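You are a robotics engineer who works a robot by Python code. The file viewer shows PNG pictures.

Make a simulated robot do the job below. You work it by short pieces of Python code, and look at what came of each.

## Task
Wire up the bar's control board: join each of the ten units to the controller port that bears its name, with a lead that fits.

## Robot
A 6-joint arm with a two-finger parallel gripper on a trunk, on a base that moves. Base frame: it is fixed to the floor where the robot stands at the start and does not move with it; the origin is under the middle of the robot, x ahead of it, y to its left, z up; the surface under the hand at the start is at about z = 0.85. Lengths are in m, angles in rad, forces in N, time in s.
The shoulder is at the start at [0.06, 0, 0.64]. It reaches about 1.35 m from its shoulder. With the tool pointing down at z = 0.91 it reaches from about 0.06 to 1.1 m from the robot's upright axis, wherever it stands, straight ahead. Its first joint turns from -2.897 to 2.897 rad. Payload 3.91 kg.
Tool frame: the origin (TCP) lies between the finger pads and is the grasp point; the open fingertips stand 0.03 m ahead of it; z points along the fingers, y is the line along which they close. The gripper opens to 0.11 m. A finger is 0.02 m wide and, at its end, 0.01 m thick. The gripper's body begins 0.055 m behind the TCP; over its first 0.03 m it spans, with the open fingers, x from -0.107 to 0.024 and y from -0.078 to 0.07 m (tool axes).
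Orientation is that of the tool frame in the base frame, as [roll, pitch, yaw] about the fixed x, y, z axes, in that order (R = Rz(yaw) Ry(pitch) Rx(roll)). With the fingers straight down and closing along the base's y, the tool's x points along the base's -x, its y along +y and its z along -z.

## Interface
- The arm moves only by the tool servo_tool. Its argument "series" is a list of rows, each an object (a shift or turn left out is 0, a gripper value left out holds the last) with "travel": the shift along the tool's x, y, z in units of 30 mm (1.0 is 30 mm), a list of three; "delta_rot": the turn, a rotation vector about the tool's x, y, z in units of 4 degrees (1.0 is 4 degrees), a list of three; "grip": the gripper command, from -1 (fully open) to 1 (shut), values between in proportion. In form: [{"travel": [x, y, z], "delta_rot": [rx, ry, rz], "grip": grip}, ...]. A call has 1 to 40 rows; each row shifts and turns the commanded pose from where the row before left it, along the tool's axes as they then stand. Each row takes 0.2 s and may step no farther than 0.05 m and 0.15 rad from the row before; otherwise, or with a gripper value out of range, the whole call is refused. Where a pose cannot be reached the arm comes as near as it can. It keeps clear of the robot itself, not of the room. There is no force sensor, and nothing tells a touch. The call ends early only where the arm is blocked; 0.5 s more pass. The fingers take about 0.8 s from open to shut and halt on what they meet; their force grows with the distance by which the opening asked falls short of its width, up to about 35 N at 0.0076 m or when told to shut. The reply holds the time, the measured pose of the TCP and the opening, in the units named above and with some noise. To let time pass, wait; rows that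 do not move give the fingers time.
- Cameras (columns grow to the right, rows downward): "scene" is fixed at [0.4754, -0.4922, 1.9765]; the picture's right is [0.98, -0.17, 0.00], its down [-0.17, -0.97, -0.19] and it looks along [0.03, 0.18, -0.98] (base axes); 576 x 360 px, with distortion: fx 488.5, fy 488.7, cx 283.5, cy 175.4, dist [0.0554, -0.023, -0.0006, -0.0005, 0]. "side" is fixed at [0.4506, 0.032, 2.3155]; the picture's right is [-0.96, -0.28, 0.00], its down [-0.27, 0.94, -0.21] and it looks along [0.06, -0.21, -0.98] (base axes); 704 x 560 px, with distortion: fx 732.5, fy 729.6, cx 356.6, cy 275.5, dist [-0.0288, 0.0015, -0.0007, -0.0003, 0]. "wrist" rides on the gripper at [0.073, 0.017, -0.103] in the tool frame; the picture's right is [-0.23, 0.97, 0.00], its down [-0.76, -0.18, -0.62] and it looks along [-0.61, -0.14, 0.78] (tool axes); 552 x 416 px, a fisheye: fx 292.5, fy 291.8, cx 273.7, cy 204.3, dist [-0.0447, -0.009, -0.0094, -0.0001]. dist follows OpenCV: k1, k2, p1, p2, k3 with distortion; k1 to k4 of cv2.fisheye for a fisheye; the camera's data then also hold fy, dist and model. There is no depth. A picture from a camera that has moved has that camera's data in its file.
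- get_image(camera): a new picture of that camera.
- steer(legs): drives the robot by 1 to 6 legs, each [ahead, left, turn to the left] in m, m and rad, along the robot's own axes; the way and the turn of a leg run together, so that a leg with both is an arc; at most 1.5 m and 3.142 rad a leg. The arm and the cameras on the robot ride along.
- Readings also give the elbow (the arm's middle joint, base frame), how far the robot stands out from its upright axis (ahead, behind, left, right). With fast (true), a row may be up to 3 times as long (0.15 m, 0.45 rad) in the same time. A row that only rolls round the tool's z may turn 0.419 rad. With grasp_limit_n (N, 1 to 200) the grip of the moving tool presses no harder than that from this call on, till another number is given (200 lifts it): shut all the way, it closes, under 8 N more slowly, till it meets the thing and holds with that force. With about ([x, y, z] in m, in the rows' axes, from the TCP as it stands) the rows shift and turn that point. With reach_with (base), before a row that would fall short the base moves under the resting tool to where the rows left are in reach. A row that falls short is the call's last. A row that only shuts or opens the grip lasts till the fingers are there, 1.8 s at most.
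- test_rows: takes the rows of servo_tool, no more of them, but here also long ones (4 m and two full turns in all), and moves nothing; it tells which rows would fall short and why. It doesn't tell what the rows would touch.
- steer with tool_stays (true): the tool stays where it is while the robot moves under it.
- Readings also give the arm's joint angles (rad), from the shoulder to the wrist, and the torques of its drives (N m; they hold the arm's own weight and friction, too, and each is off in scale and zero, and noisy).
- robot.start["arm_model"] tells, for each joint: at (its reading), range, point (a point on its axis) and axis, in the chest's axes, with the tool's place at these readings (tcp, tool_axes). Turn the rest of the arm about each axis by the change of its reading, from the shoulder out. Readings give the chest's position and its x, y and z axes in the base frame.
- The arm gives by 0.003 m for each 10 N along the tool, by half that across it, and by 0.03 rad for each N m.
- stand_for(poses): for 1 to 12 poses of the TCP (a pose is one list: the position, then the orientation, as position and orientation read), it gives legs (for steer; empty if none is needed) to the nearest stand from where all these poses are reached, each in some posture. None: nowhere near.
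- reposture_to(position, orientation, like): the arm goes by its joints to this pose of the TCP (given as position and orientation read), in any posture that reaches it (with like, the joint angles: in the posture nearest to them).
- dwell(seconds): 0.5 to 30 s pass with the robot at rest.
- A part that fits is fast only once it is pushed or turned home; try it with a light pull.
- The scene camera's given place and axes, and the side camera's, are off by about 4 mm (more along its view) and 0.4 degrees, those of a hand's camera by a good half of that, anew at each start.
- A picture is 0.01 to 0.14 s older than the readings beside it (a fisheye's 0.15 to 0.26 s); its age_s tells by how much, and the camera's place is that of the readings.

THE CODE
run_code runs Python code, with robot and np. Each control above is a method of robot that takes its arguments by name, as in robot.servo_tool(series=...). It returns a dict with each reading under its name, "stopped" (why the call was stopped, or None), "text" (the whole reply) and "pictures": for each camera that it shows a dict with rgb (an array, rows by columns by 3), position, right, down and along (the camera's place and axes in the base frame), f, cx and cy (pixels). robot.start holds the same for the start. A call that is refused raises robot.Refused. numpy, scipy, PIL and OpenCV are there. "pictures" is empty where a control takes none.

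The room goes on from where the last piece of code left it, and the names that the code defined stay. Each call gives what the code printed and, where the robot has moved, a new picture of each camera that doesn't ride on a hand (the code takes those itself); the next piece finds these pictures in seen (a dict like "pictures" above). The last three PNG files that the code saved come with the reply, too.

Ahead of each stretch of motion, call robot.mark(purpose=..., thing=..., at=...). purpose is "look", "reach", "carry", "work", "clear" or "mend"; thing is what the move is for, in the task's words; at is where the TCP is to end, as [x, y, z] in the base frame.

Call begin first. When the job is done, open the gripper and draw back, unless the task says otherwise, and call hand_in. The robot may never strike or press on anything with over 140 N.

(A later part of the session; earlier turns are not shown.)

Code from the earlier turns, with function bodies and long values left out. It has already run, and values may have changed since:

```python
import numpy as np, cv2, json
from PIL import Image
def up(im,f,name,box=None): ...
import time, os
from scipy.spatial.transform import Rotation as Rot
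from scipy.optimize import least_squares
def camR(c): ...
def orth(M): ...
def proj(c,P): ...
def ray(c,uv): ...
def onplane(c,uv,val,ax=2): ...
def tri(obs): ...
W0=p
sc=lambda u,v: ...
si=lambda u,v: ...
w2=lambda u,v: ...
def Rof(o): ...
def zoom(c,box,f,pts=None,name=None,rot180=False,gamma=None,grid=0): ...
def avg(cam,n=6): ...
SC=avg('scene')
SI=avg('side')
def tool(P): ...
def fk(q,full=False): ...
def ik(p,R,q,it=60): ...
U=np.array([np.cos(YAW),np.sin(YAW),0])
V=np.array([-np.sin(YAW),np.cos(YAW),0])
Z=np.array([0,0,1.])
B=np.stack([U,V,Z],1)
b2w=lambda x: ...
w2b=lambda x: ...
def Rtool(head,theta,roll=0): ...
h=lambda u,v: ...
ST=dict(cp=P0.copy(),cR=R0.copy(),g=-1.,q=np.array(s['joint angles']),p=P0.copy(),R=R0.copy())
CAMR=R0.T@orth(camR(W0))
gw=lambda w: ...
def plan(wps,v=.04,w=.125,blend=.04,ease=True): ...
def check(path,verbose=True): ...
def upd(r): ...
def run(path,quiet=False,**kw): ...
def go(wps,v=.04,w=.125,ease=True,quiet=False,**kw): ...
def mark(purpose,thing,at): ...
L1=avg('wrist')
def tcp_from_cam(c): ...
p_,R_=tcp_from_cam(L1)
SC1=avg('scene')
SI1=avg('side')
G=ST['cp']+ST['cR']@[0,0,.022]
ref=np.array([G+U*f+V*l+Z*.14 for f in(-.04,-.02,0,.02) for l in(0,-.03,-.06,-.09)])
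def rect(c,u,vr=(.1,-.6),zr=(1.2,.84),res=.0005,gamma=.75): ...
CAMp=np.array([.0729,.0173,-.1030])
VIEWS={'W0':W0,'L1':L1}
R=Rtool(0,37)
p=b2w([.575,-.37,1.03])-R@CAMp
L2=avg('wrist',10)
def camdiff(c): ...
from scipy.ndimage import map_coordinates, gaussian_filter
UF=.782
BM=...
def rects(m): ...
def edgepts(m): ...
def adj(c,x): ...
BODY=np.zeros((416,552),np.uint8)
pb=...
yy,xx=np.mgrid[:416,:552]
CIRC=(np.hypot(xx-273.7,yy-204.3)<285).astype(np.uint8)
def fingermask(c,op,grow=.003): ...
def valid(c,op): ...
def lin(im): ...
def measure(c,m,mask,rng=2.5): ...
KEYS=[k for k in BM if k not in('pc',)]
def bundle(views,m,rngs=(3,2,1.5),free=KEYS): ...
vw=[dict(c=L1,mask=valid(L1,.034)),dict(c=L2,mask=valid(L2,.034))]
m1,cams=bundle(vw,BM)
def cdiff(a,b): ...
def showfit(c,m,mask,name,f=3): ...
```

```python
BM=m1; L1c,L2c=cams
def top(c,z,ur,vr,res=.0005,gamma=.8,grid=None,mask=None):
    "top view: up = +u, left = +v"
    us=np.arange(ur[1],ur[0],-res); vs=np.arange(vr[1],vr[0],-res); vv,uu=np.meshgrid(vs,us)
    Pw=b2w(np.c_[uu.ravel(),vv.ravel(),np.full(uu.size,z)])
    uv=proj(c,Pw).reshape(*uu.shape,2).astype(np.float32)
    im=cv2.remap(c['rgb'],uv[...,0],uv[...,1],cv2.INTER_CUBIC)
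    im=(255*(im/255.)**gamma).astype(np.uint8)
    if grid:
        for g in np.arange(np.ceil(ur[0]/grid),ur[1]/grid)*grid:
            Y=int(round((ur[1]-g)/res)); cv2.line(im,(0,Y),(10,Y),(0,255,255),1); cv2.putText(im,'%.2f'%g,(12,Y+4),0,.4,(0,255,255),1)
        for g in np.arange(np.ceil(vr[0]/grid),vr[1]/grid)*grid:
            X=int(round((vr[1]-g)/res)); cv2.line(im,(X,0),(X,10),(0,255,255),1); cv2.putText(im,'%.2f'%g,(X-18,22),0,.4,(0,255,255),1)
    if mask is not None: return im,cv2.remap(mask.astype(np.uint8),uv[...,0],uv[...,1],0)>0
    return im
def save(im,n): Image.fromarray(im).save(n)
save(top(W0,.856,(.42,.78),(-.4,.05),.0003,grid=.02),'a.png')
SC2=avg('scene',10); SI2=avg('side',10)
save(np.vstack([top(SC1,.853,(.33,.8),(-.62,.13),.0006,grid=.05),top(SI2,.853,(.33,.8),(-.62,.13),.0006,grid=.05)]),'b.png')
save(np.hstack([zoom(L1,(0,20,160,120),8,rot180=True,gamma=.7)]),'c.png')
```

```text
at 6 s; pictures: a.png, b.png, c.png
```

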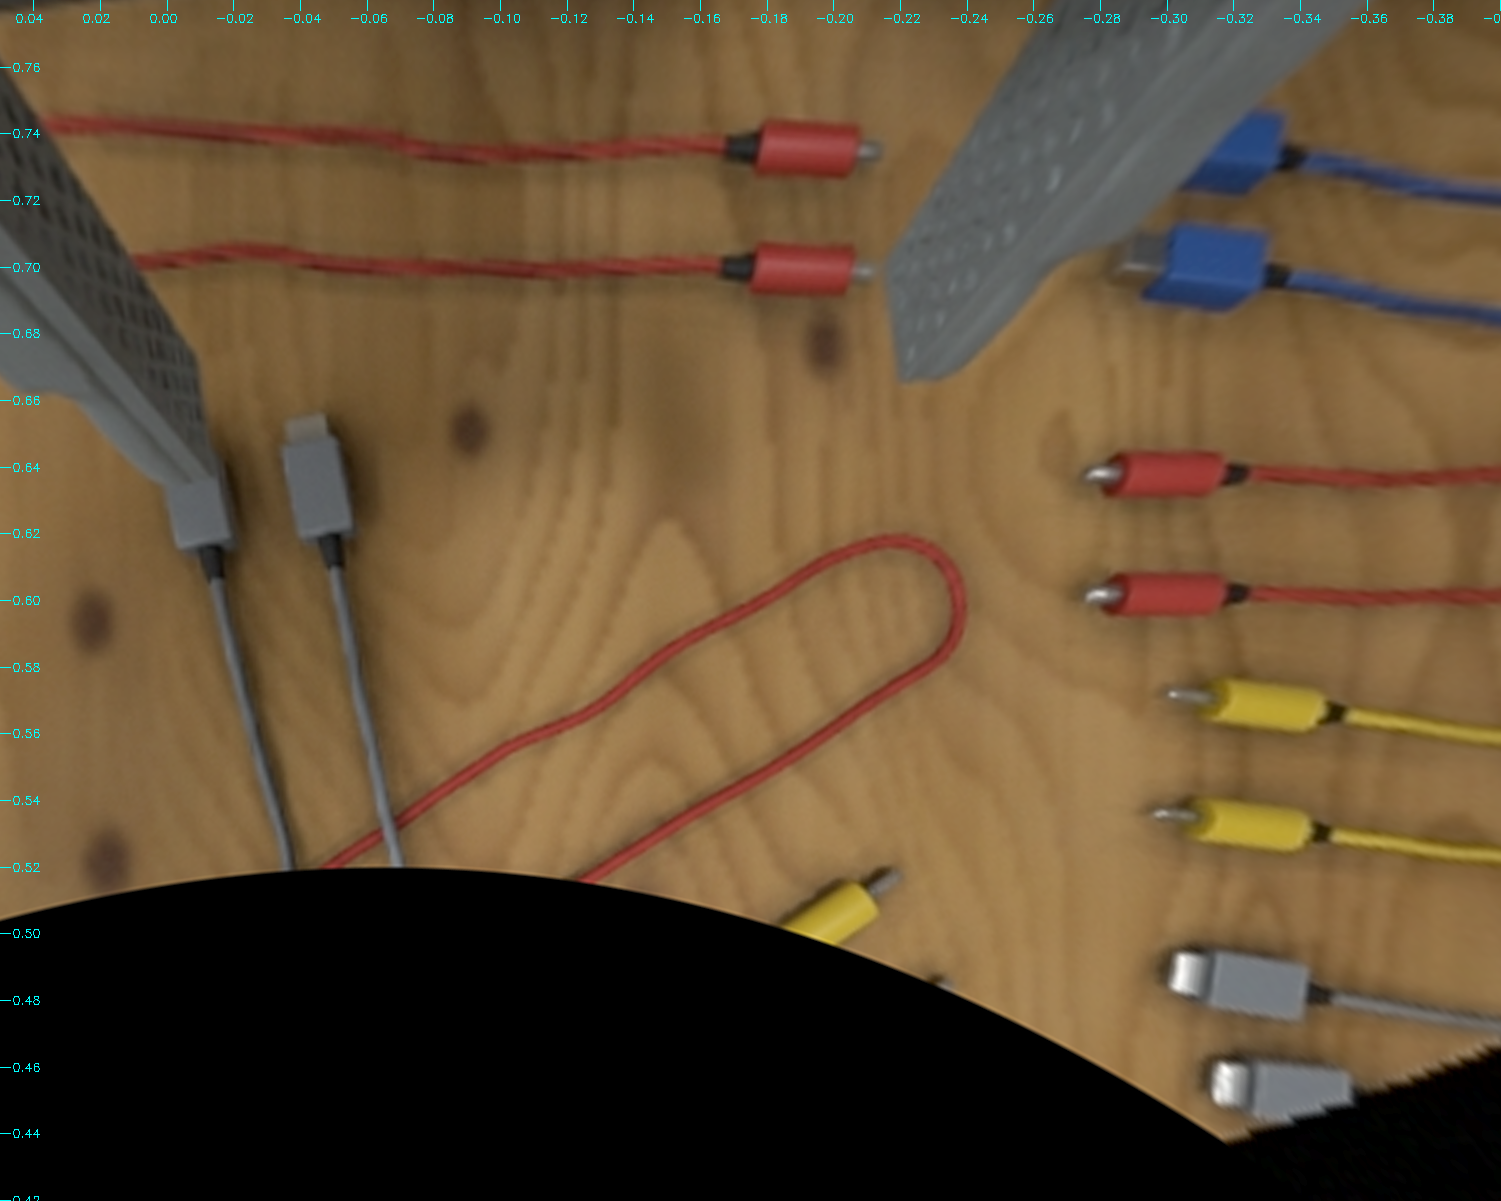

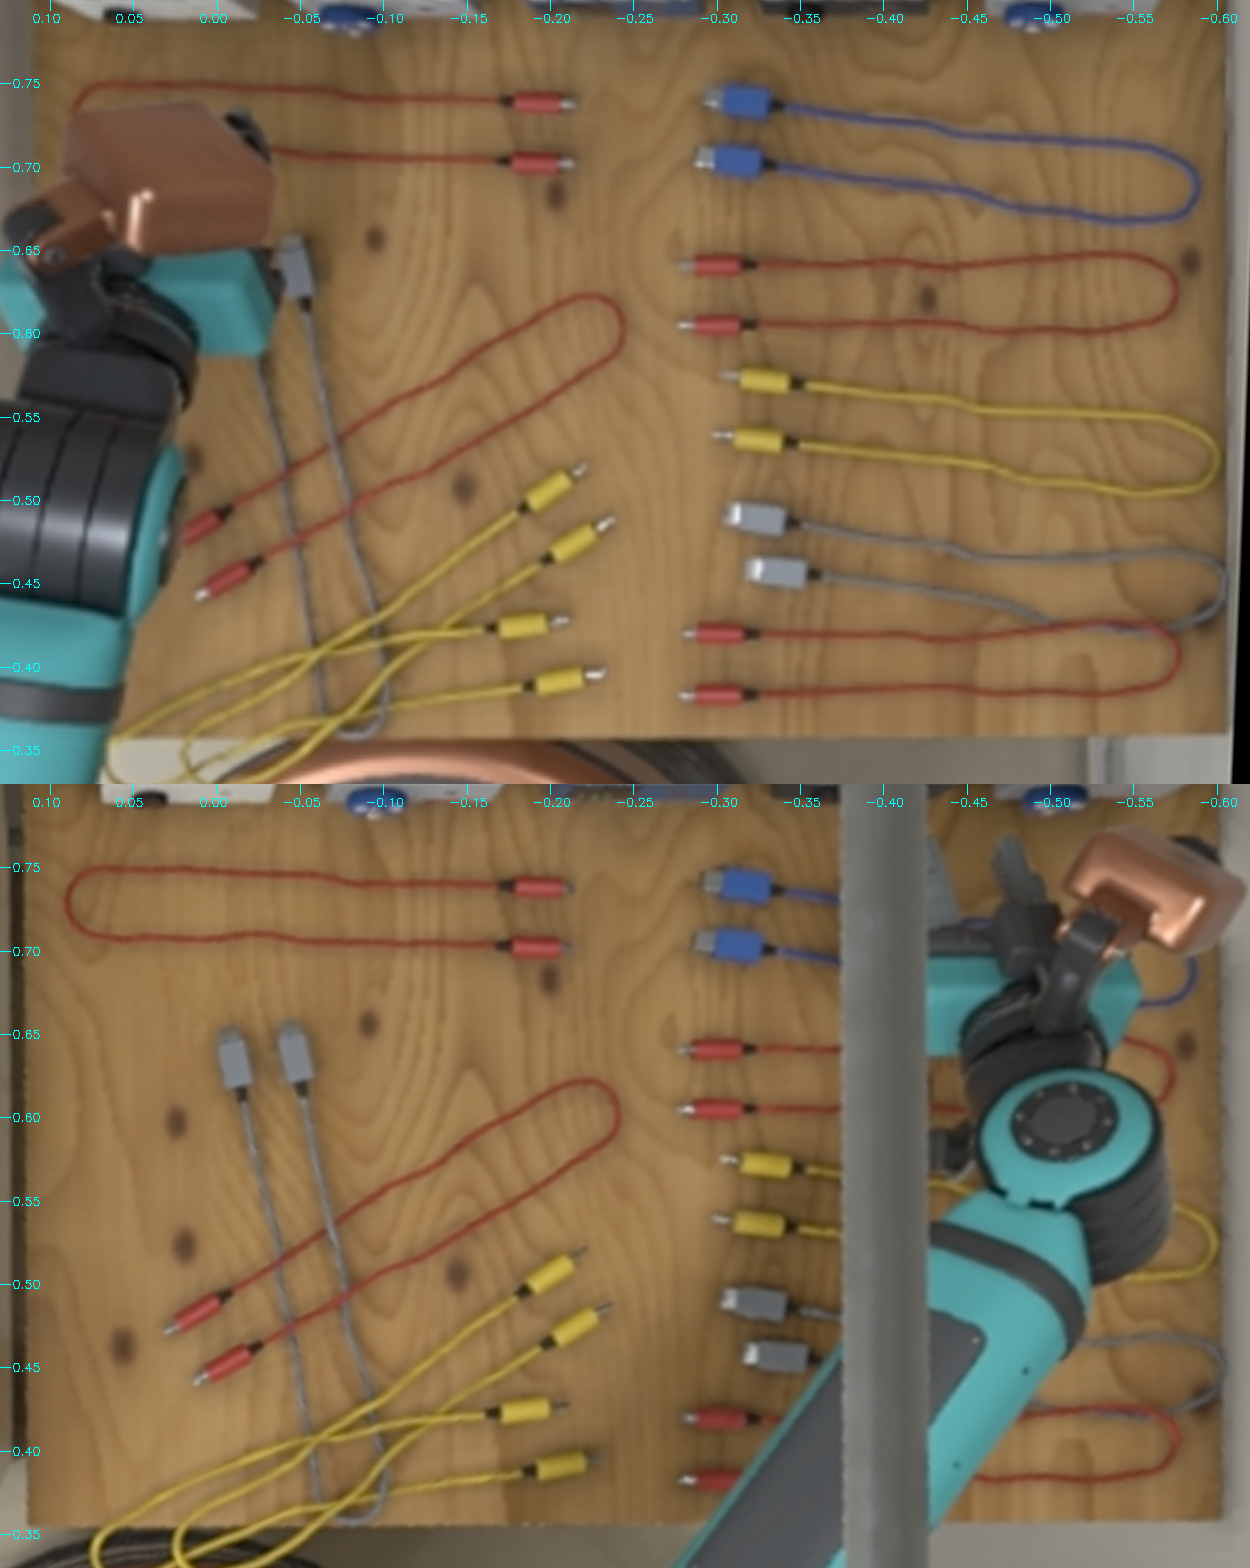

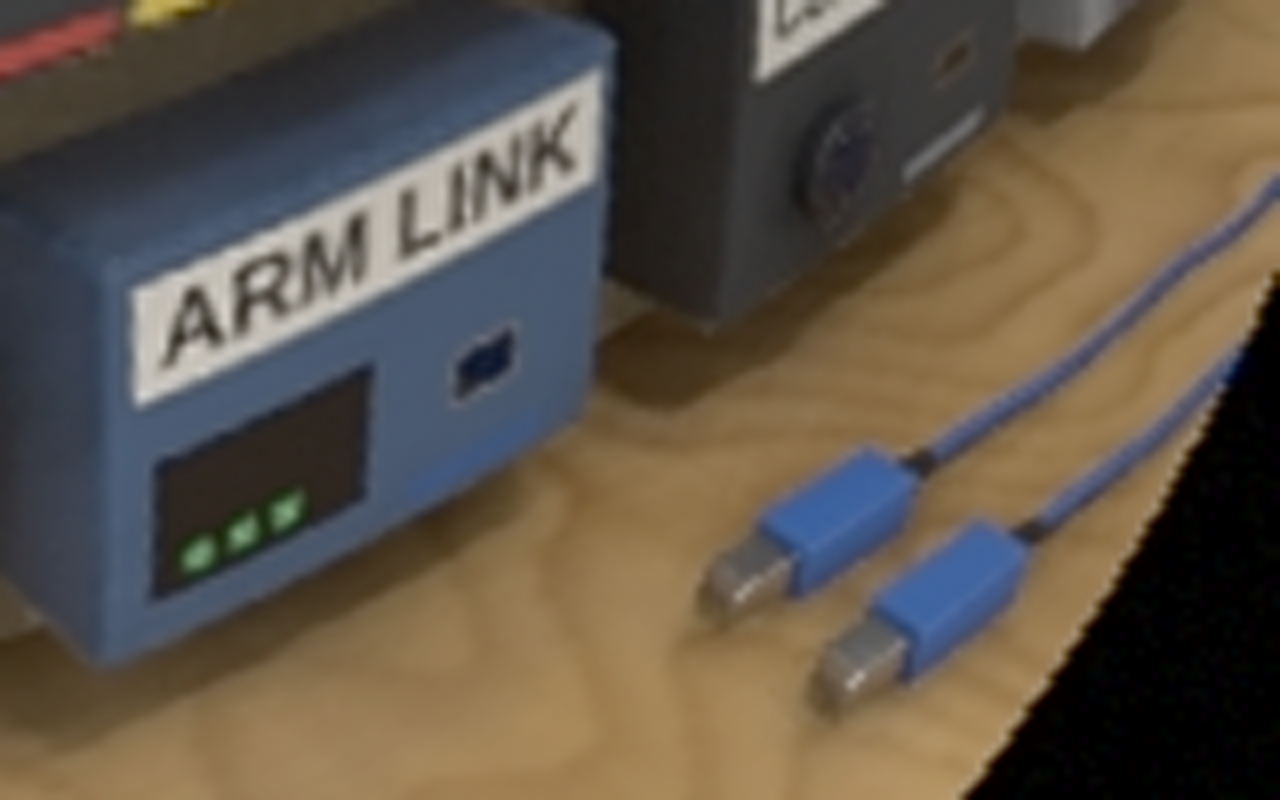

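```python
CT=dict(L2); CT['position']=CAMp.copy(); CT['right'],CT['down'],CT['along']=CAMR.T
def toolcam(c):
    d=dict(CT); d['rgb']=c['rgb']; return d
ims=[]
for c,op in((W0,.1101),(L2,.0336)):
    row=[]
    for sg in(1,-1):
        pts=np.array([(x,sg*(op/2+y),.03) for x in(-.01,0,.01) for y in(0,.01)])
        m_=proj(CT,pts).mean(0)
        row.append(zoom(toolcam(c),(m_[0]-30,m_[1]-25,m_[0]+30,m_[1]+35),12,pts,gamma=.6,grid=5)[:720,:720])
    ims.append(np.hstack(row))
save(np.vstack(ims),'a.png')
```

```text
at 6 s; pictures: a.png
```

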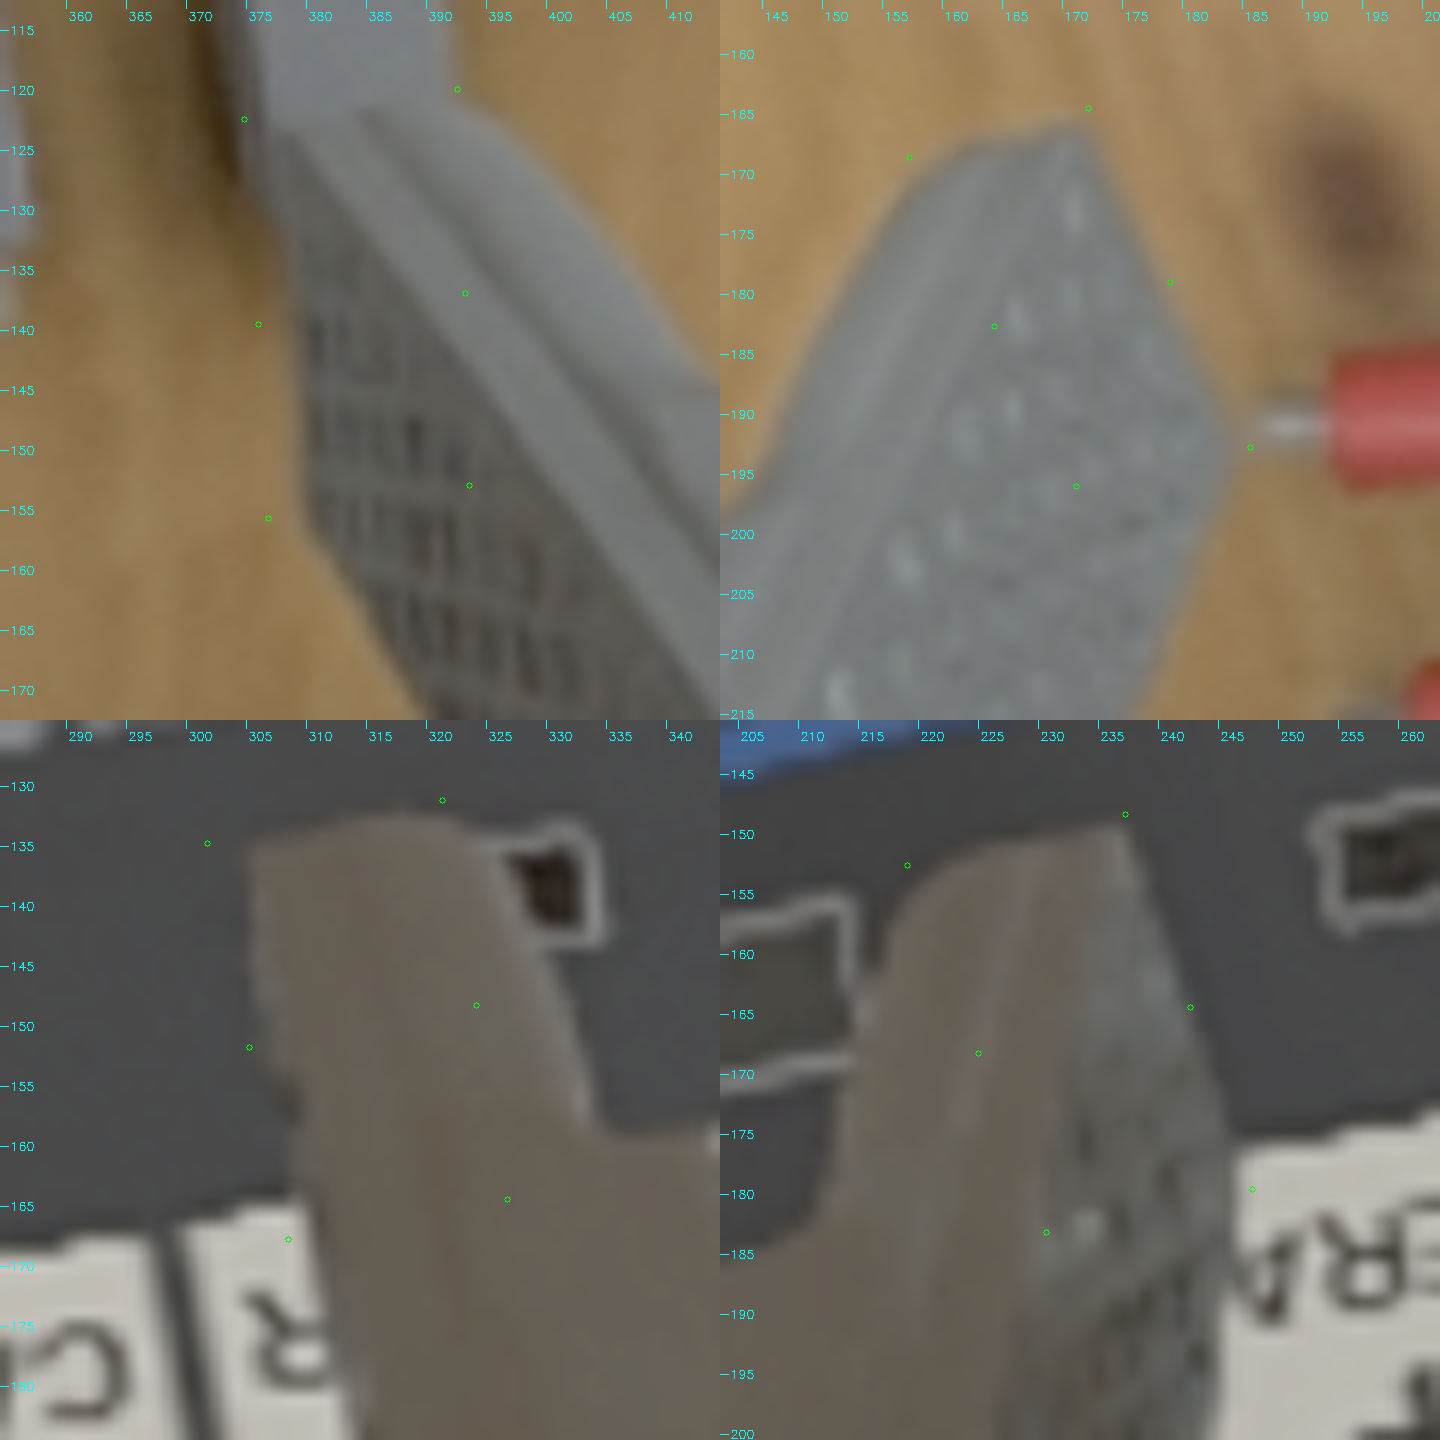

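```python
def ff(x):
    r=[]
    for op,sg,uv in((.1101,1,(376.8,123.2)),(.1101,-1,(171.3,165.6)),(.0336,1,(304.8,135.0)),(.0336,-1,(237.0,149.2))):
        r.append(proj(CT,[x[0],x[1]+sg*(op/2+x[3]),x[2]])[0]-uv)
    return np.concatenate(r)
so=least_squares(ff,[.01,0,.03,0],x_scale=1e-3); print('tip corner',so.x*1e3,so.fun)
print('wall foot',w2b(onplane(SC,[h(406,650),h(365,650),h(100,660)],0.)), w2b(onplane(SI,[h(980,495),h(1070,530)],0.)))
HAND=[(x,y,z,.002) for x in(-.024,.024) for y in(-.066,.066) for z in(-.057,-.11)]
HAND+=[(.081,.017,-.097,.004),(.095,.017,-.115,.004),(.081,.03,-.095,.002),(.081,.005,-.098,.002)]
HAND+=[(-.107,-.05,-.082,.003),(-.108,-.051,-.122,.003),(-.084,-.088,-.089,.003),(-.055,-.077,-.095,.003),(-.1,0,-.088,.003),(-.072,-.062,-.062,.01),(-.07,-.015,-.07,.003),(-.09,0,-.137,.015)]
HAND+=[(0,0,-.205,.067),(0,0,-.15,.045)]
HAND=np.array(HAND); ZT=.85
def clear(path,verbose=True):
    m=np.full(4,9.)
    for p,R,g in path:
        Q=w2b(p+HAND[:,:3]@R.T); r=HAND[:,3]
        cnt=np.maximum(.135-Q[:,1]-r,Q[:,2]-r-.91)
        m=np.minimum(m,[(Q[:,1]-r+.605).min(),(Q[:,2]-r-ZT).min(),(UF-Q[:,0]-r).min(),cnt.min()])
    if verbose: print('clear wall %.3f table %.3f face %.3f counter %.3f'%tuple(m))
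    return m
def go(wps,v=.04,w=.125,ease=True,quiet=False,dry=False,minc=.004,**kw):
    path=plan(wps,v,w,ease=ease); mx,m6,bad=check(path,not quiet); cl=clear(path,not quiet)
    if dry: return
    assert bad==0 and mx<.45 and cl.min()>minc,(mx,m6,bad,cl)
    return run(path,quiet,**kw)
TIPC=np.array([.01,0,.03])
def hd(head): return b2w([np.cos(np.radians(head)),np.sin(np.radians(head)),0])
def grasp_pose(ctr,head,theta,zc,back=.002,roll=0):
    "ctr: (u,v) of the body's middle; zc: height of the fingers' lowest corner"
    R=Rtool(head,theta,roll); return b2w([ctr[0],ctr[1],zc])-hd(head)*back-R@TIPC,R
p,R=grasp_pose((.487,-.328),82,42,.851+.05)
mark('reach','grey lead for CUP CAMERA, first plug',p-Z*.05)
r=go([(p,R,gw(.026))])
H1=avg('wrist',10); VIEWS['H1']=H1; camdiff(H1)
zoom(H1,(0,0,552,416),3,name='a.png',rot180=True,gamma=.8)
save(np.hstack([top(H1,.85,(.36,.72),(-.38,-.05),.0005,grid=.02),top(W0,.85,(.36,.72),(-.38,-.05),.0005,grid=.02)]),'b.png')
```

```text
tip corner [ 9.5182  0.384  29.9944  0.878 ] [ 0.395  -0.2203  0.4663 -0.1399 -0.3604  0.1775 -0.383   0.1535]
wall foot [[ 0.2186 -0.6253  0.    ]
 [ 0.1396 -0.622   0.    ]
 [-0.364  -0.6179 -0.    ]] [[ 0.2924 -0.6354  0.    ]
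 [ 0.1365 -0.6408  0.    ]]
rows 14 max dq 0.12 min|q6| 0.77 bad 0 q end [ 1.03  0.13  0.    1.82  0.59  1.8  -2.37]
clear wall 0.041 table 0.079 face 0.080 counter 0.454
t 9.4 tcp(b) [ 0.4838 -0.3452  0.9311] err mm [-0.7  0.3  2.6] rot mrad [0.9 4.3 0.2] open 0.0263
cam-implied - cmd [-1.39  2.36  1.93] [2.4 3.4 0.9] cam in measured tool [ 0.0723  0.0182 -0.1009]
at 9 s; pictures: scene, side, a.png, b.png
```

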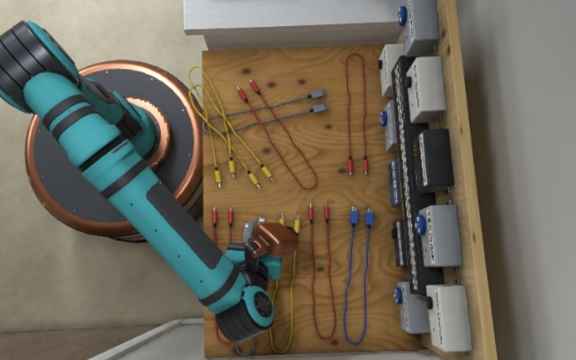

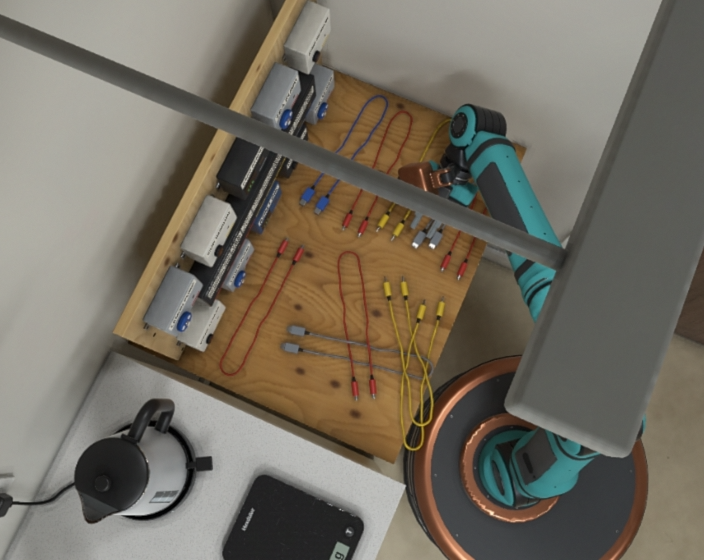

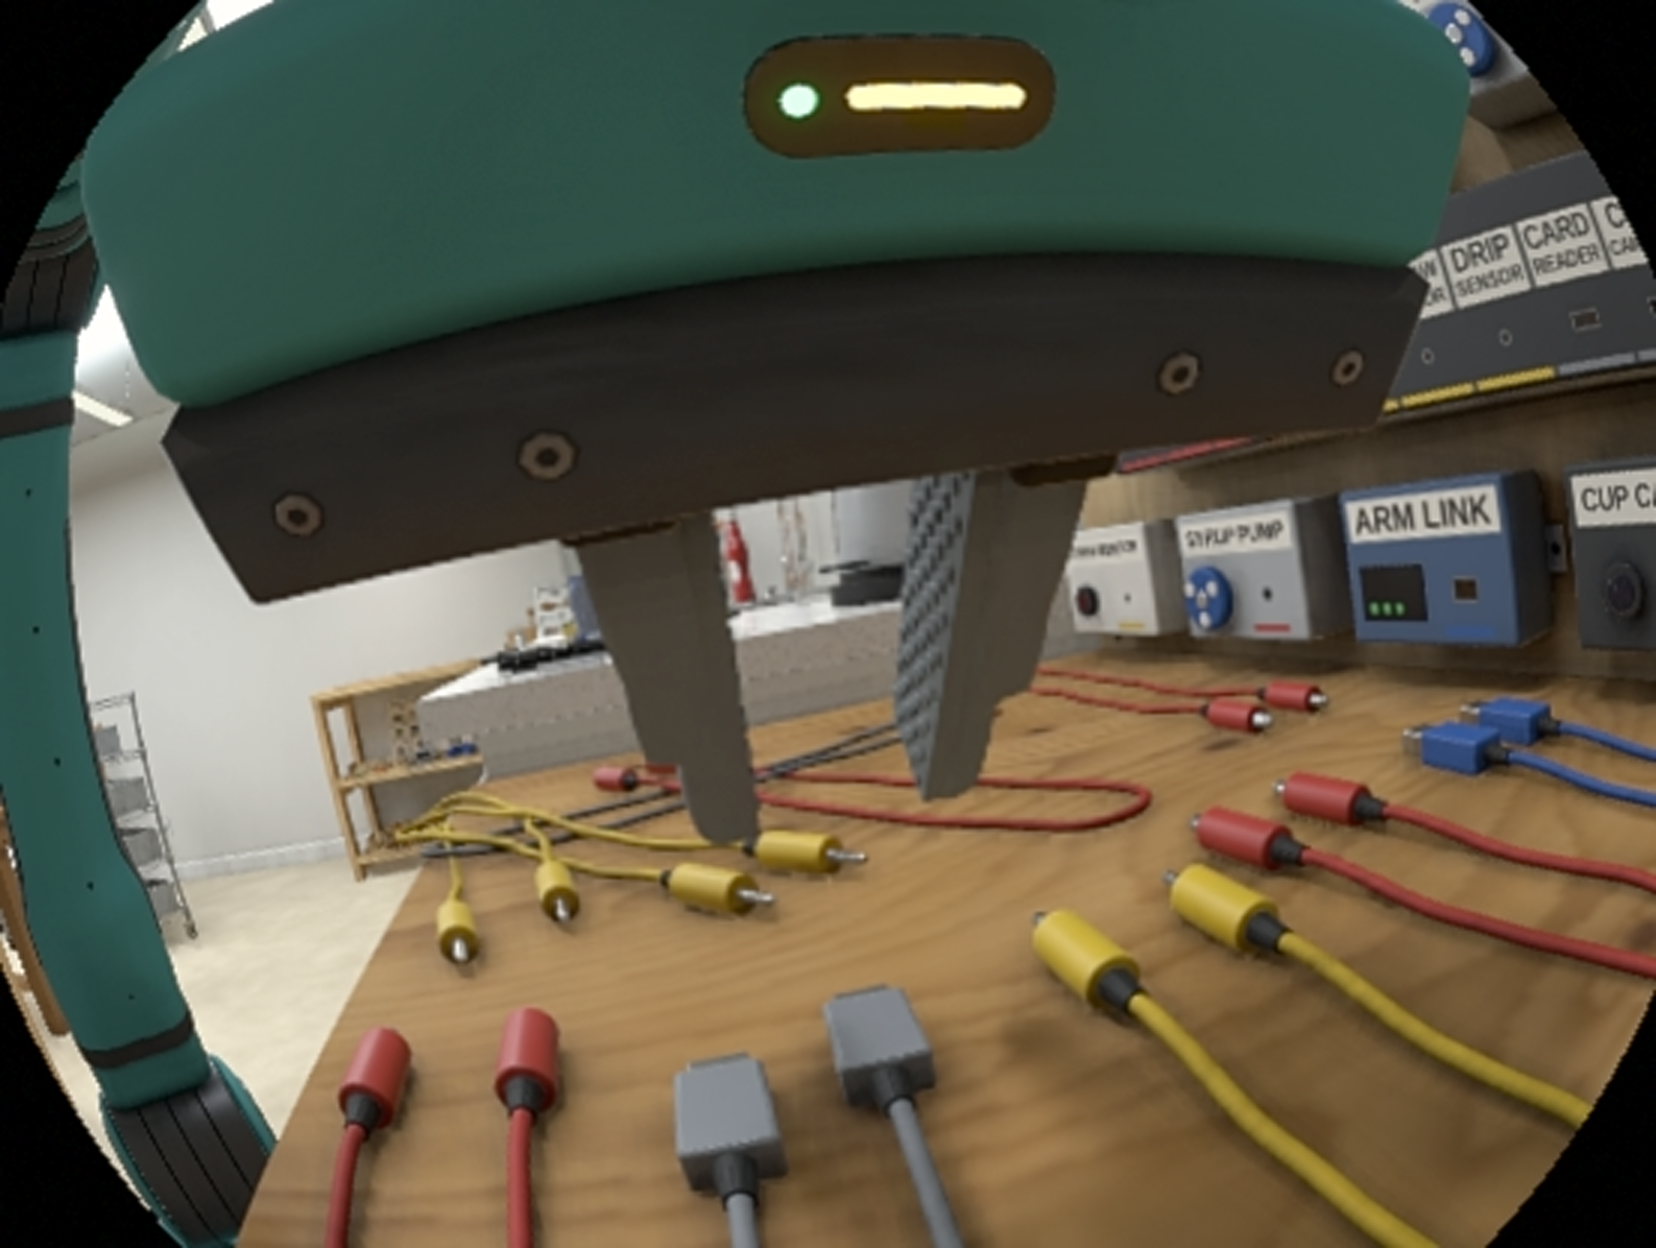

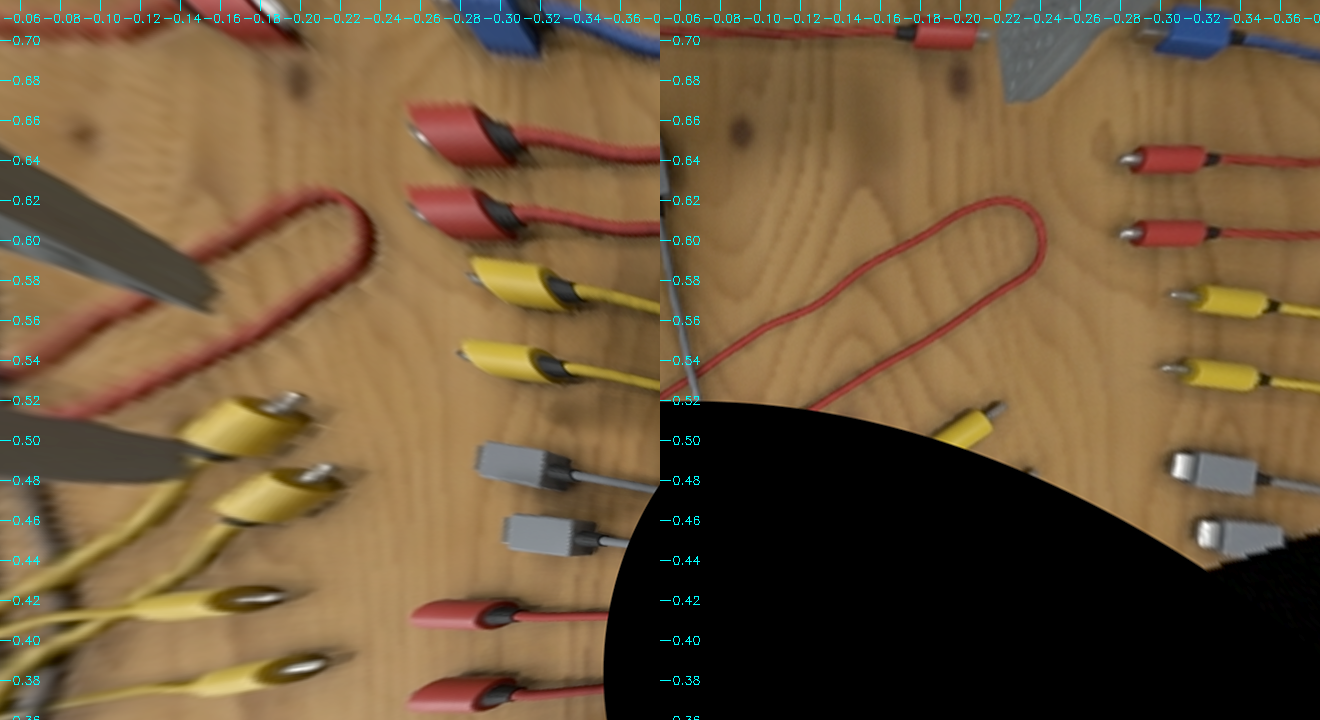

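```python
def measure2(c,m,mask,rng=2.5,minpx=.55):
    return measure(c,m,mask,rng)
import inspect
def register(c,mask,prior=(1.,4.),rngs=(3,2,1.5),verbose=True):
    "camera pose against the board; prior sigma mm, mrad"
    x=np.zeros(7); Pw=b2w(edgepts(BM)[0])
    for rng in rngs:
        me=measure(adj(c,x[:6]*1e-3),BM,mask,rng)
        if len(me)<10: print('few edges'); return c
        def f(y):
            e=(((proj(adj(c,y[:6]*1e-3),Pw[me[:,0].astype(int)])-me[:,1:3])*me[:,3:5]).sum(1)+y[6])/.2
            e=np.sign(e)*np.sqrt(np.log1p(e**2))
            return np.r_[e,y[:3]/prior[0],y[3:6]/prior[1],y[6]/.1]
        so=least_squares(f,x); x=so.x
    cov=np.linalg.inv(so.jac.T@so.jac)
    if verbose: print('reg n',len(me),'med %.3f'%(np.median(np.abs(so.fun))*.2),'dp',w2b(x[:3]).round(2),'dr',w2b(x[3:6]).round(1),'sd',np.sqrt(np.diag(cov))[:6].round(2))
    return adj(c,x[:6]*1e-3)
CIRC=(np.hypot(xx-273.7,yy-204.3)<296).astype(np.uint8)
H1c=register(H1,valid(H1,.026),prior=(1.5,5))
showfit(H1c,BM,valid(H1,.026),'c.png',2)
def woodmask(im):
    hsv=cv2.cvtColor(im,cv2.COLOR_RGB2HSV); m=(hsv[...,0]>=11)&(hsv[...,0]<=20)&(hsv[...,1]>90)
    return cv2.erode(m.astype(np.uint8),np.ones((5,5),np.uint8))>0
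def hp(c,z,ur,vr,op,s1=2.,s2=10):
    im,mk=top(c,z,ur,vr,.001,1,mask=woodmask(c['rgb'])&valid(c,op)); g=im.astype(float).mean(2); mk=mk.astype(float)
    a=gaussian_filter(g*mk,s1)/np.maximum(gaussian_filter(mk,s1),1e-3)-gaussian_filter(g*mk,s2)/np.maximum(gaussian_filter(mk,s2),1e-3)
    return a,mk>0
def ncc(a,ma,b_,mb):
    m=ma&mb; return (a[m]*b_[m]).sum()/np.sqrt((a[m]**2).sum()*(b_[m]**2).sum())
for nm,ca,oa,cb,ob,ur,vr in(('H1c-W0',H1c,.026,W0,.11,(.5,.76),(-.33,-.15)),('H1-W0',H1,.026,W0,.11,(.5,.76),(-.33,-.15)),('L1c-W0',L1c,.034,W0,.11,(.7,.8),(-.35,-.1)),('L1c-L2c',L1c,.034,L2c,.034,(.72,.82),(-.58,-.36)),('H1c-L1c',H1c,.026,L1c,.034,(.7,.8),(-.35,-.1))):
    zs=np.arange(.846,.8561,.0005); sc_=[ncc(*hp(ca,z,ur,vr,oa),*hp(cb,z,ur,vr,ob)) for z in zs]; print(nm,zs[np.argmax(sc_)],np.round(sc_,2))
zoom(H1,(225,5,330,100),14,name='a.png',gamma=.7,grid=5);
```

```text
reg n 153 med 0.048 dp [0.29 0.   0.07] dr [3.5 4.3 1. ] sd [0.58 1.49 0.92 0.69 2.73 3.2 ]
H1c-W0 0.8504999999999995 [0.08 0.06 0.05 0.06 0.12 0.22 0.36 0.51 0.64 0.72 0.72 0.64 0.5  0.34 0.2  0.11 0.06 0.05 0.05 0.06 0.05]
H1-W0 0.8504999999999995 [0.07 0.05 0.06 0.09 0.19 0.32 0.47 0.62 0.72 0.75 0.69 0.56 0.4  0.25 0.13 0.07 0.06 0.06 0.07 0.07 0.05]
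L1c-W0 0.846 [0.88 0.88 0.87 0.87 0.86 0.85 0.84 0.82 0.8  0.79 0.77 0.77 0.76 0.76 0.76 0.75 0.75 0.75 0.75 0.74 0.74]
L1c-L2c 0.8499999999999995 [0.44 0.47 0.5  0.53 0.55 0.57 0.58 0.59 0.59 0.59 0.57 0.56 0.54 0.52 0.49 0.47 0.45 0.43 0.41 0.39 0.38]
H1c-L1c 0.8494999999999996 [0.32 0.36 0.44 0.55 0.67 0.77 0.84 0.86 0.85 0.8  0.73 0.65 0.59 0.54 0.51 0.47 0.42 0.36 0.28 0.2  0.13]
at 9 s; pictures: c.png, a.png
```

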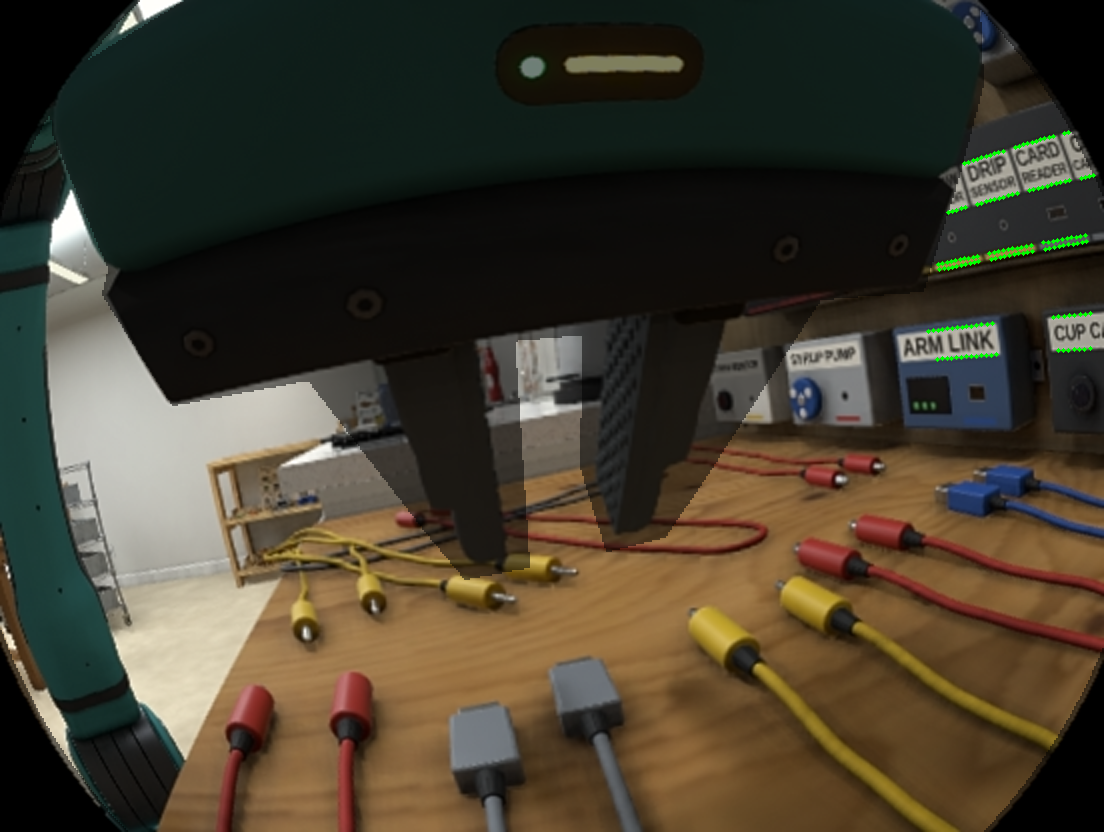

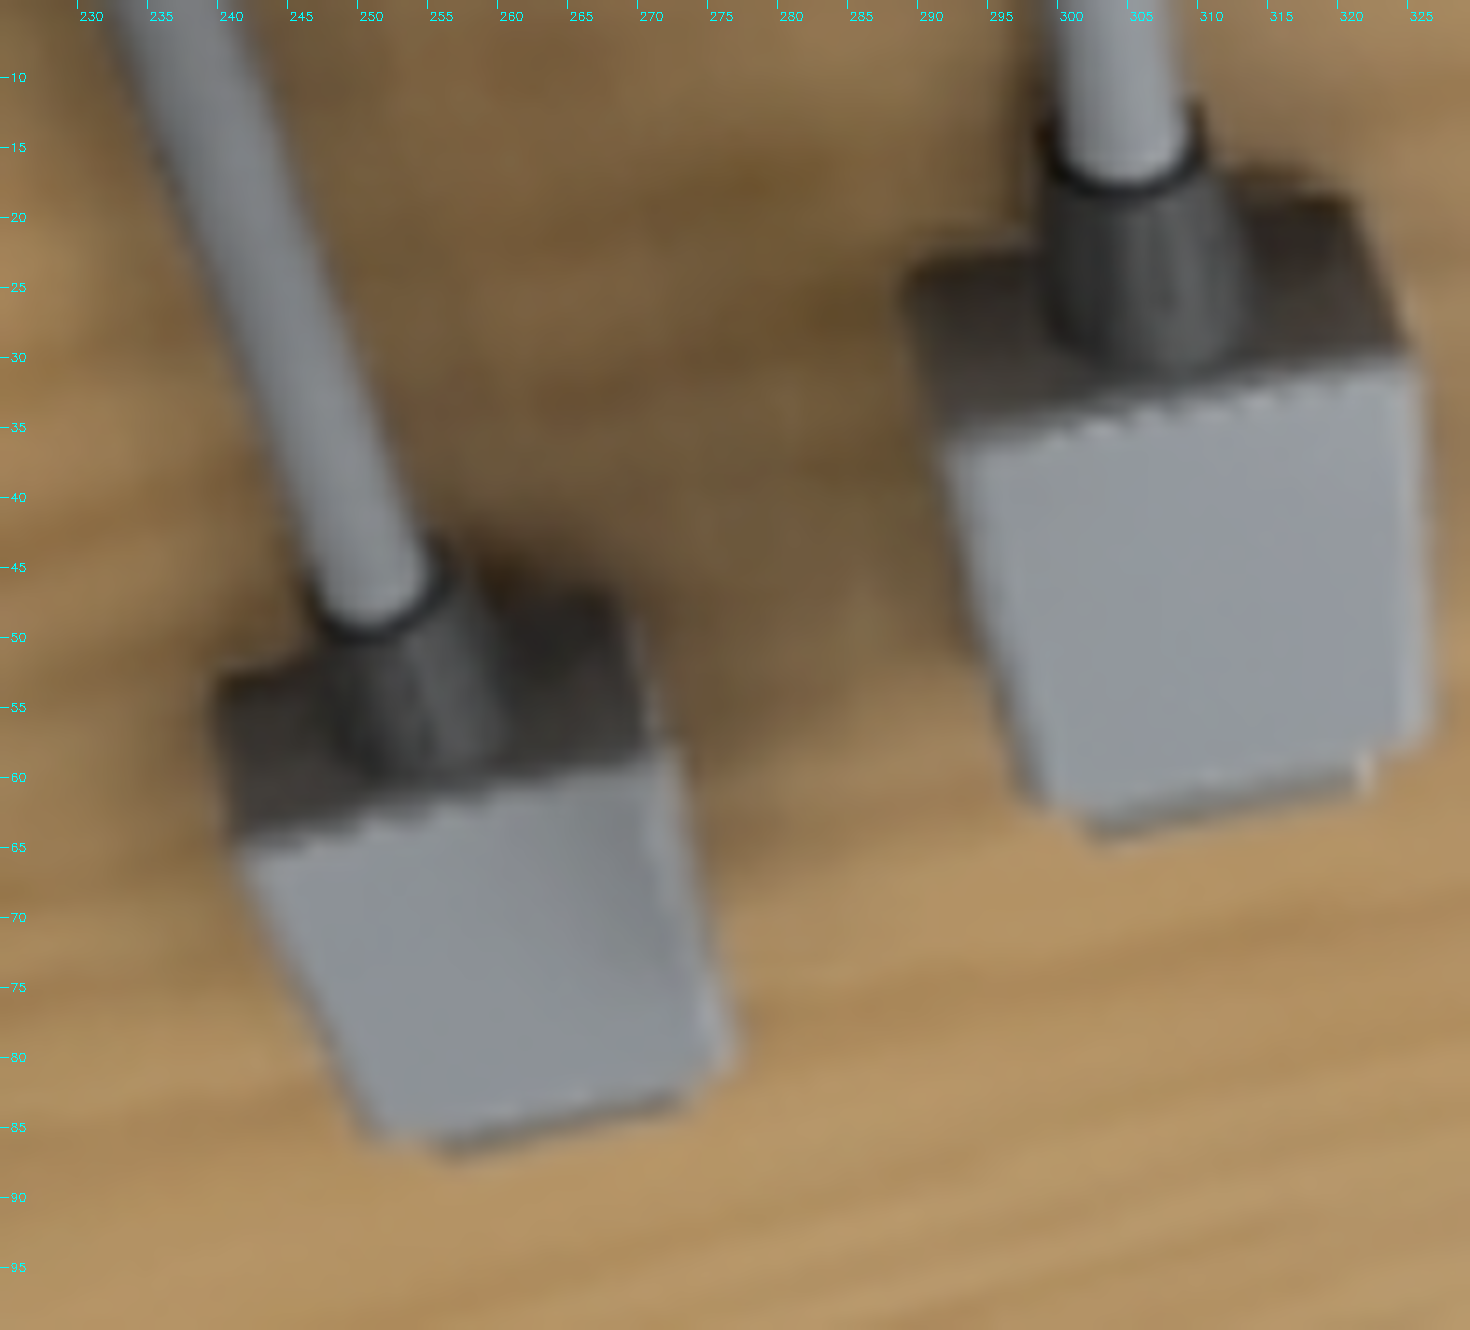

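```python
def Rpl(head,pitch=0,roll=0):
    "plug frame: x along the plug to its nose, z up (base axes)"
    return B@Rot.from_euler('ZYX',[head,-pitch,roll],degrees=True).as_matrix()
obsA=[(239.6,53.0),(268.2,46.5),(241.0,65.3),(272.3,58.3),(250.3,86.0),(277.3,80.8)]
obsB=[(288.7,23.4),(321,18.5),(291.8,35.8),(325.8,30.0),(297.2,61.8),(326.8,57.5)]
def ff(x):
    L,W,H=x[:3]; r=[]
    for o,y in((obsA,x[3:6]),(obsB,x[6:9])):
        loc=np.array([(-L/2,-W/2,0),(-L/2,W/2,0),(-L/2,-W/2,H),(-L/2,W/2,H),(L/2,-W/2,H),(L/2,W/2,H)])
        r.append((proj(H1c,b2w([y[0],y[1],.85])+loc@Rpl(y[2]*1e3).T)-o).ravel())
    return np.concatenate(r)
so=least_squares(ff,[.03,.017,.01,.487,-.328,.082,.455,-.34,.085],x_scale=1e-3); print(so.x*1e3,so.fun.round(1))
PL={'grey':dict(box=(.030,.017,.008),nose=.012),'blue':dict(box=(.030,.016,.013),nose=.014),'red':dict(r=.0065,L=.030,nose=.01),'yellow':dict(r=.0065,L=.030,nose=.014)}
def plug_edges(kind,pos,R,campos,dims=None):
    "points (plug frame) on the edges seen from campos, their tangents, and a tag"
    d=dims or PL[kind]; cl=(campos-pos)@R; P=[];T=[];tag=[]
    if 'box' in d:
        hs=np.array(d['box'])/2
        for ax in range(3):
            a,b_=[i for i in range(3) if i!=ax]
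            for sa in(1,-1):
                for sb in(1,-1):
                    va=sa*cl[a]>hs[a]; vb=sb*cl[b_]>hs[b_]
                    if not(va or vb): continue
                    if va and vb and min(sa*cl[a]-hs[a],sb*cl[b_]-hs[b_])<.05*np.linalg.norm(cl): continue
                    for t in np.linspace(-.8,.8,9 if ax<2 else 5):
                        q=np.zeros(3); q[ax]=t*hs[ax]; q[a]=sa*hs[a]; q[b_]=sb*hs[b_]; P.append(q); T.append(np.eye(3)[ax]); tag.append(int(va and vb))
    else:
        r,L=d['r'],d['L']; rho=np.hypot(cl[1],cl[2]); ph=np.arctan2(cl[2],cl[1]); al=np.arccos(min(r/rho,1))
        for sg in(1,-1):
            for t in np.linspace(-.85,.85,9):
                P.append([t*L/2,r*np.cos(ph+sg*al),r*np.sin(ph+sg*al)]);T.append([1,0,0]);tag.append(0)
        for e in(1,-1):
            vis=e*cl[0]>L/2
            for a in np.arange(0,2*np.pi,np.pi/14):
                side=np.cos(a-ph)>r/rho
                if vis or side: P.append([e*L/2,r*np.cos(a),r*np.sin(a)]);T.append([0,-np.sin(a),np.cos(a)]);tag.append(int(vis and side))
    return np.array(P),np.array(T,float),np.array(tag)
def hidden_by_boot(c,kind,pos,R,Pw):
    "edge points behind the cable boot or the nose"
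    bad=np.zeros(len(Pw),bool); o=c['position']; L=.015
    for t,rr in[(-L-x,.0042-x*.1) for x in np.arange(.001,.0105,.001)]+[(-L-x,.003) for x in np.arange(.011,.03,.0015)]:
        q=pos+R[:,0]*t; dv=Pw-o; dl=np.linalg.norm(dv,axis=1); dv/=dl[:,None]; s_=dv@(q-o)
        bad|=(np.linalg.norm(o+dv*s_[:,None]-q,axis=1)<rr)&(s_<dl)
    return bad
def plug_meas(c,kind,pos,R,mask,rng,dims=None,thr=10):
    P,T,tag=plug_edges(kind,pos,R,c['position'],dims); Pw=pos+P@R.T; uv=proj(c,Pw); t2=proj(c,Pw+T@R.T*1e-4)-uv; t2/=np.linalg.norm(t2,axis=1)[:,None]; n=np.c_[-t2[:,1],t2[:,0]]
    ok=(uv[:,0]>3)&(uv[:,0]<548)&(uv[:,1]>3)&(uv[:,1]<412)&~hidden_by_boot(c,kind,pos,R,Pw)
    if mask is not None: ok[ok]=mask[np.round(uv[ok,1]).astype(int),np.round(uv[ok,0]).astype(int)]
    im=c['rgb'].astype(float); ss=np.arange(-rng-1.5,rng+1.51,.25); out=[]
    for i in np.where(ok)[0]:
        q=uv[i]+ss[:,None,None]*n[i]+np.array([-.7,0,.7])[None,:,None]*t2[i]
        pr=np.stack([map_coordinates(im[...,ch],[q[...,1],q[...,0]],order=1).mean(1) for ch in range(3)],1)
        g=pr[:-4]-pr[4:]; lum=g.mean(1,keepdims=True); gg=np.sqrt((lum[:,0]**2)*1.5+4*((g-lum)**2).sum(1)); sm=ss[2:-2]
        k=np.argmax(gg*np.exp(-.5*(sm/(rng*1.2))**2))
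        while 0<k<len(gg)-1 and max(gg[k-1],gg[k+1])>gg[k]: k+=1 if gg[k+1]>gg[k-1] else -1
        if gg[k]<thr or k<2 or k>len(gg)-3: continue
        a,b_=max(k-4,0),min(k+5,len(gg)); w=np.maximum(gg[a:b_]-.6*gg[k],0); off=(w*sm[a:b_]).sum()/w.sum()
        out.append((i,*(uv[i]+off*n[i]),*n[i]))
    return P,np.array(out)
def fit_plug(c,kind,pos,R,sig,mask=None,rngs=(4,3,2,1.5,1.2),verbose=True):
    "sig: prior sigmas in the plug frame (mm, mm, mm, deg roll, deg pitch, deg yaw)"
    x=np.zeros(6); sig=np.array(sig,float)
    pose=lambda y:(pos+R@y[:3]*1e-3,R@Rot.from_rotvec(np.radians(y[3:])).as_matrix())
    for rng in rngs:
        P,me=plug_meas(c,kind,*pose(x),mask,rng)
        if len(me)<6: print('few plug edges'); return pos,R
        Pm=P[me[:,0].astype(int)]
        def f(y):
            p_,R_=pose(y); e=((proj(c,p_+Pm@R_.T)-me[:,1:3])*me[:,3:5]).sum(1)/(.25*max(rng,1.4))
            return np.r_[np.sign(e)*np.sqrt(np.log1p(e**2)),y/sig]
        so=least_squares(f,x); x=so.x
    if verbose: print('plug fit n',len(me),'med px %.2f'%(np.median(np.abs(so.fun[:-6]))*.35),'d',x.round(2),'sd',np.sqrt(np.diag(np.linalg.inv(so.jac.T@so.jac))).round(2))
    return pose(x)
def show_plug(c,kind,pos,R,mask=None,f=10,half=45,extra=None,gamma=.65):
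    m_=proj(c,pos)[0]; x0,y0=int(m_[0]-half),int(m_[1]-half); im=zoom(c,(x0,y0,x0+2*half,y0+2*half),f,gamma=gamma)
    P,me=plug_meas(c,kind,pos,R,mask,1.2); px=lambda q:(int((q[0]-x0+.5)*f),int((q[1]-y0+.5)*f))
    for q in proj(c,pos+P@R.T): cv2.circle(im,px(q),2,(0,255,0),-1)
    for q in me: cv2.circle(im,px(q[1:3]),4,(255,0,255),1)
    if extra is not None:
        for q in proj(c,extra): cv2.circle(im,px(q),2,(0,255,255),-1)
    return im[::-1,::-1].copy()
def desc(pos,R):
    e=Rot.from_matrix(B.T@R).as_euler('ZYX',degrees=True); return 'uvz %s head %.1f pitch %.1f roll %.1f'%(w2b(pos),e[0],-e[1],e[2])
```

```text
[  27.4061   16.7887    8.6059  484.732  -319.7642   79.694   452.3036 -332.5257   82.78  ] [-0.4  0.1  0.8 -0.1  0.2 -0.1 -0.5  0.1  0.2  0.2 -0.3 -0.3 -0.3  0.3  0.2 -0.5  0.3  0.1  0.   0.1  0.2  0.5 -0.5 -0.4]
at 9 s; pictures: none, as the robot has not moved
```

```python
from scipy.optimize import minimize
def hp2(c,z,ur,vr,mask,s1=1.5,s2=8):
    im,mk=top(c,z,ur,vr,.001,1,mask=mask); g=im.astype(float).mean(2); mk=mk.astype(float)
    a=gaussian_filter(g*mk,s1)/np.maximum(gaussian_filter(mk,s1),1e-3)-gaussian_filter(g*mk,s2)/np.maximum(gaussian_filter(mk,s2),1e-3)
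    return a,mk>0
def wm(im,k=3):
    hsv=cv2.cvtColor(im,cv2.COLOR_RGB2HSV); m=(hsv[...,0]>=11)&(hsv[...,0]<=21)&(hsv[...,1]>90)
    return cv2.erode(m.astype(np.uint8),np.ones((k,k),np.uint8))>0
ur,vr=(.42,.8),(-.6,.1)
refs=[hp2(c,.85,ur,vr,woodmask(c['rgb'])&valid(c,o),2.) for c,o in((W0,.11),(L1c,.034),(L2c,.034))]
EXT={}
for nm,c in(('scene',SC1),('side',SI2)):
    mk=wm(c['rgb'])
    def cost(x):
        a,ma=hp2(adj(c,np.r_[0,0,x[3]*2e-3,x[:3]*1e-3]),.85,ur,vr,mk,1.)
        return -sum(w*ncc(a,ma,*r_) for w,r_ in zip((3,1,1),refs))
    best=min(([cost(np.array([i,j,0,0.])),i,j] for i in range(-8,9,2) for j in range(-8,9,2)))
    so=minimize(cost,[best[1],best[2],0,0],method='Powell',options=dict(xtol=.05,ftol=1e-4)); x=so.x
    EXT[nm]=np.r_[0,0,x[3]*2e-3,x[:3]*1e-3]; print(nm,x,so.fun/5)
def ext(nm,n=8): return adj(avg(nm,n),EXT[nm])
SC1c=adj(SC1,EXT['scene']); SI2c=adj(SI2,EXT['side'])
z=.859
ims=[top(c,z,(.44,.51),(-.37,-.29),.00015,.7,grid=.01) for c in(W0,H1c,SC1c,SI2c)]
save(np.vstack([np.hstack(ims[:2]),np.hstack(ims[2:])]),'a.png')
```

```text
scene [2.4804 3.1592 0.2502 2.0762] -0.6053979485730403
side [ 1.0346  1.4033 -1.7336  0.3843] -0.5862065621590749
at 9 s; pictures: a.png
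```

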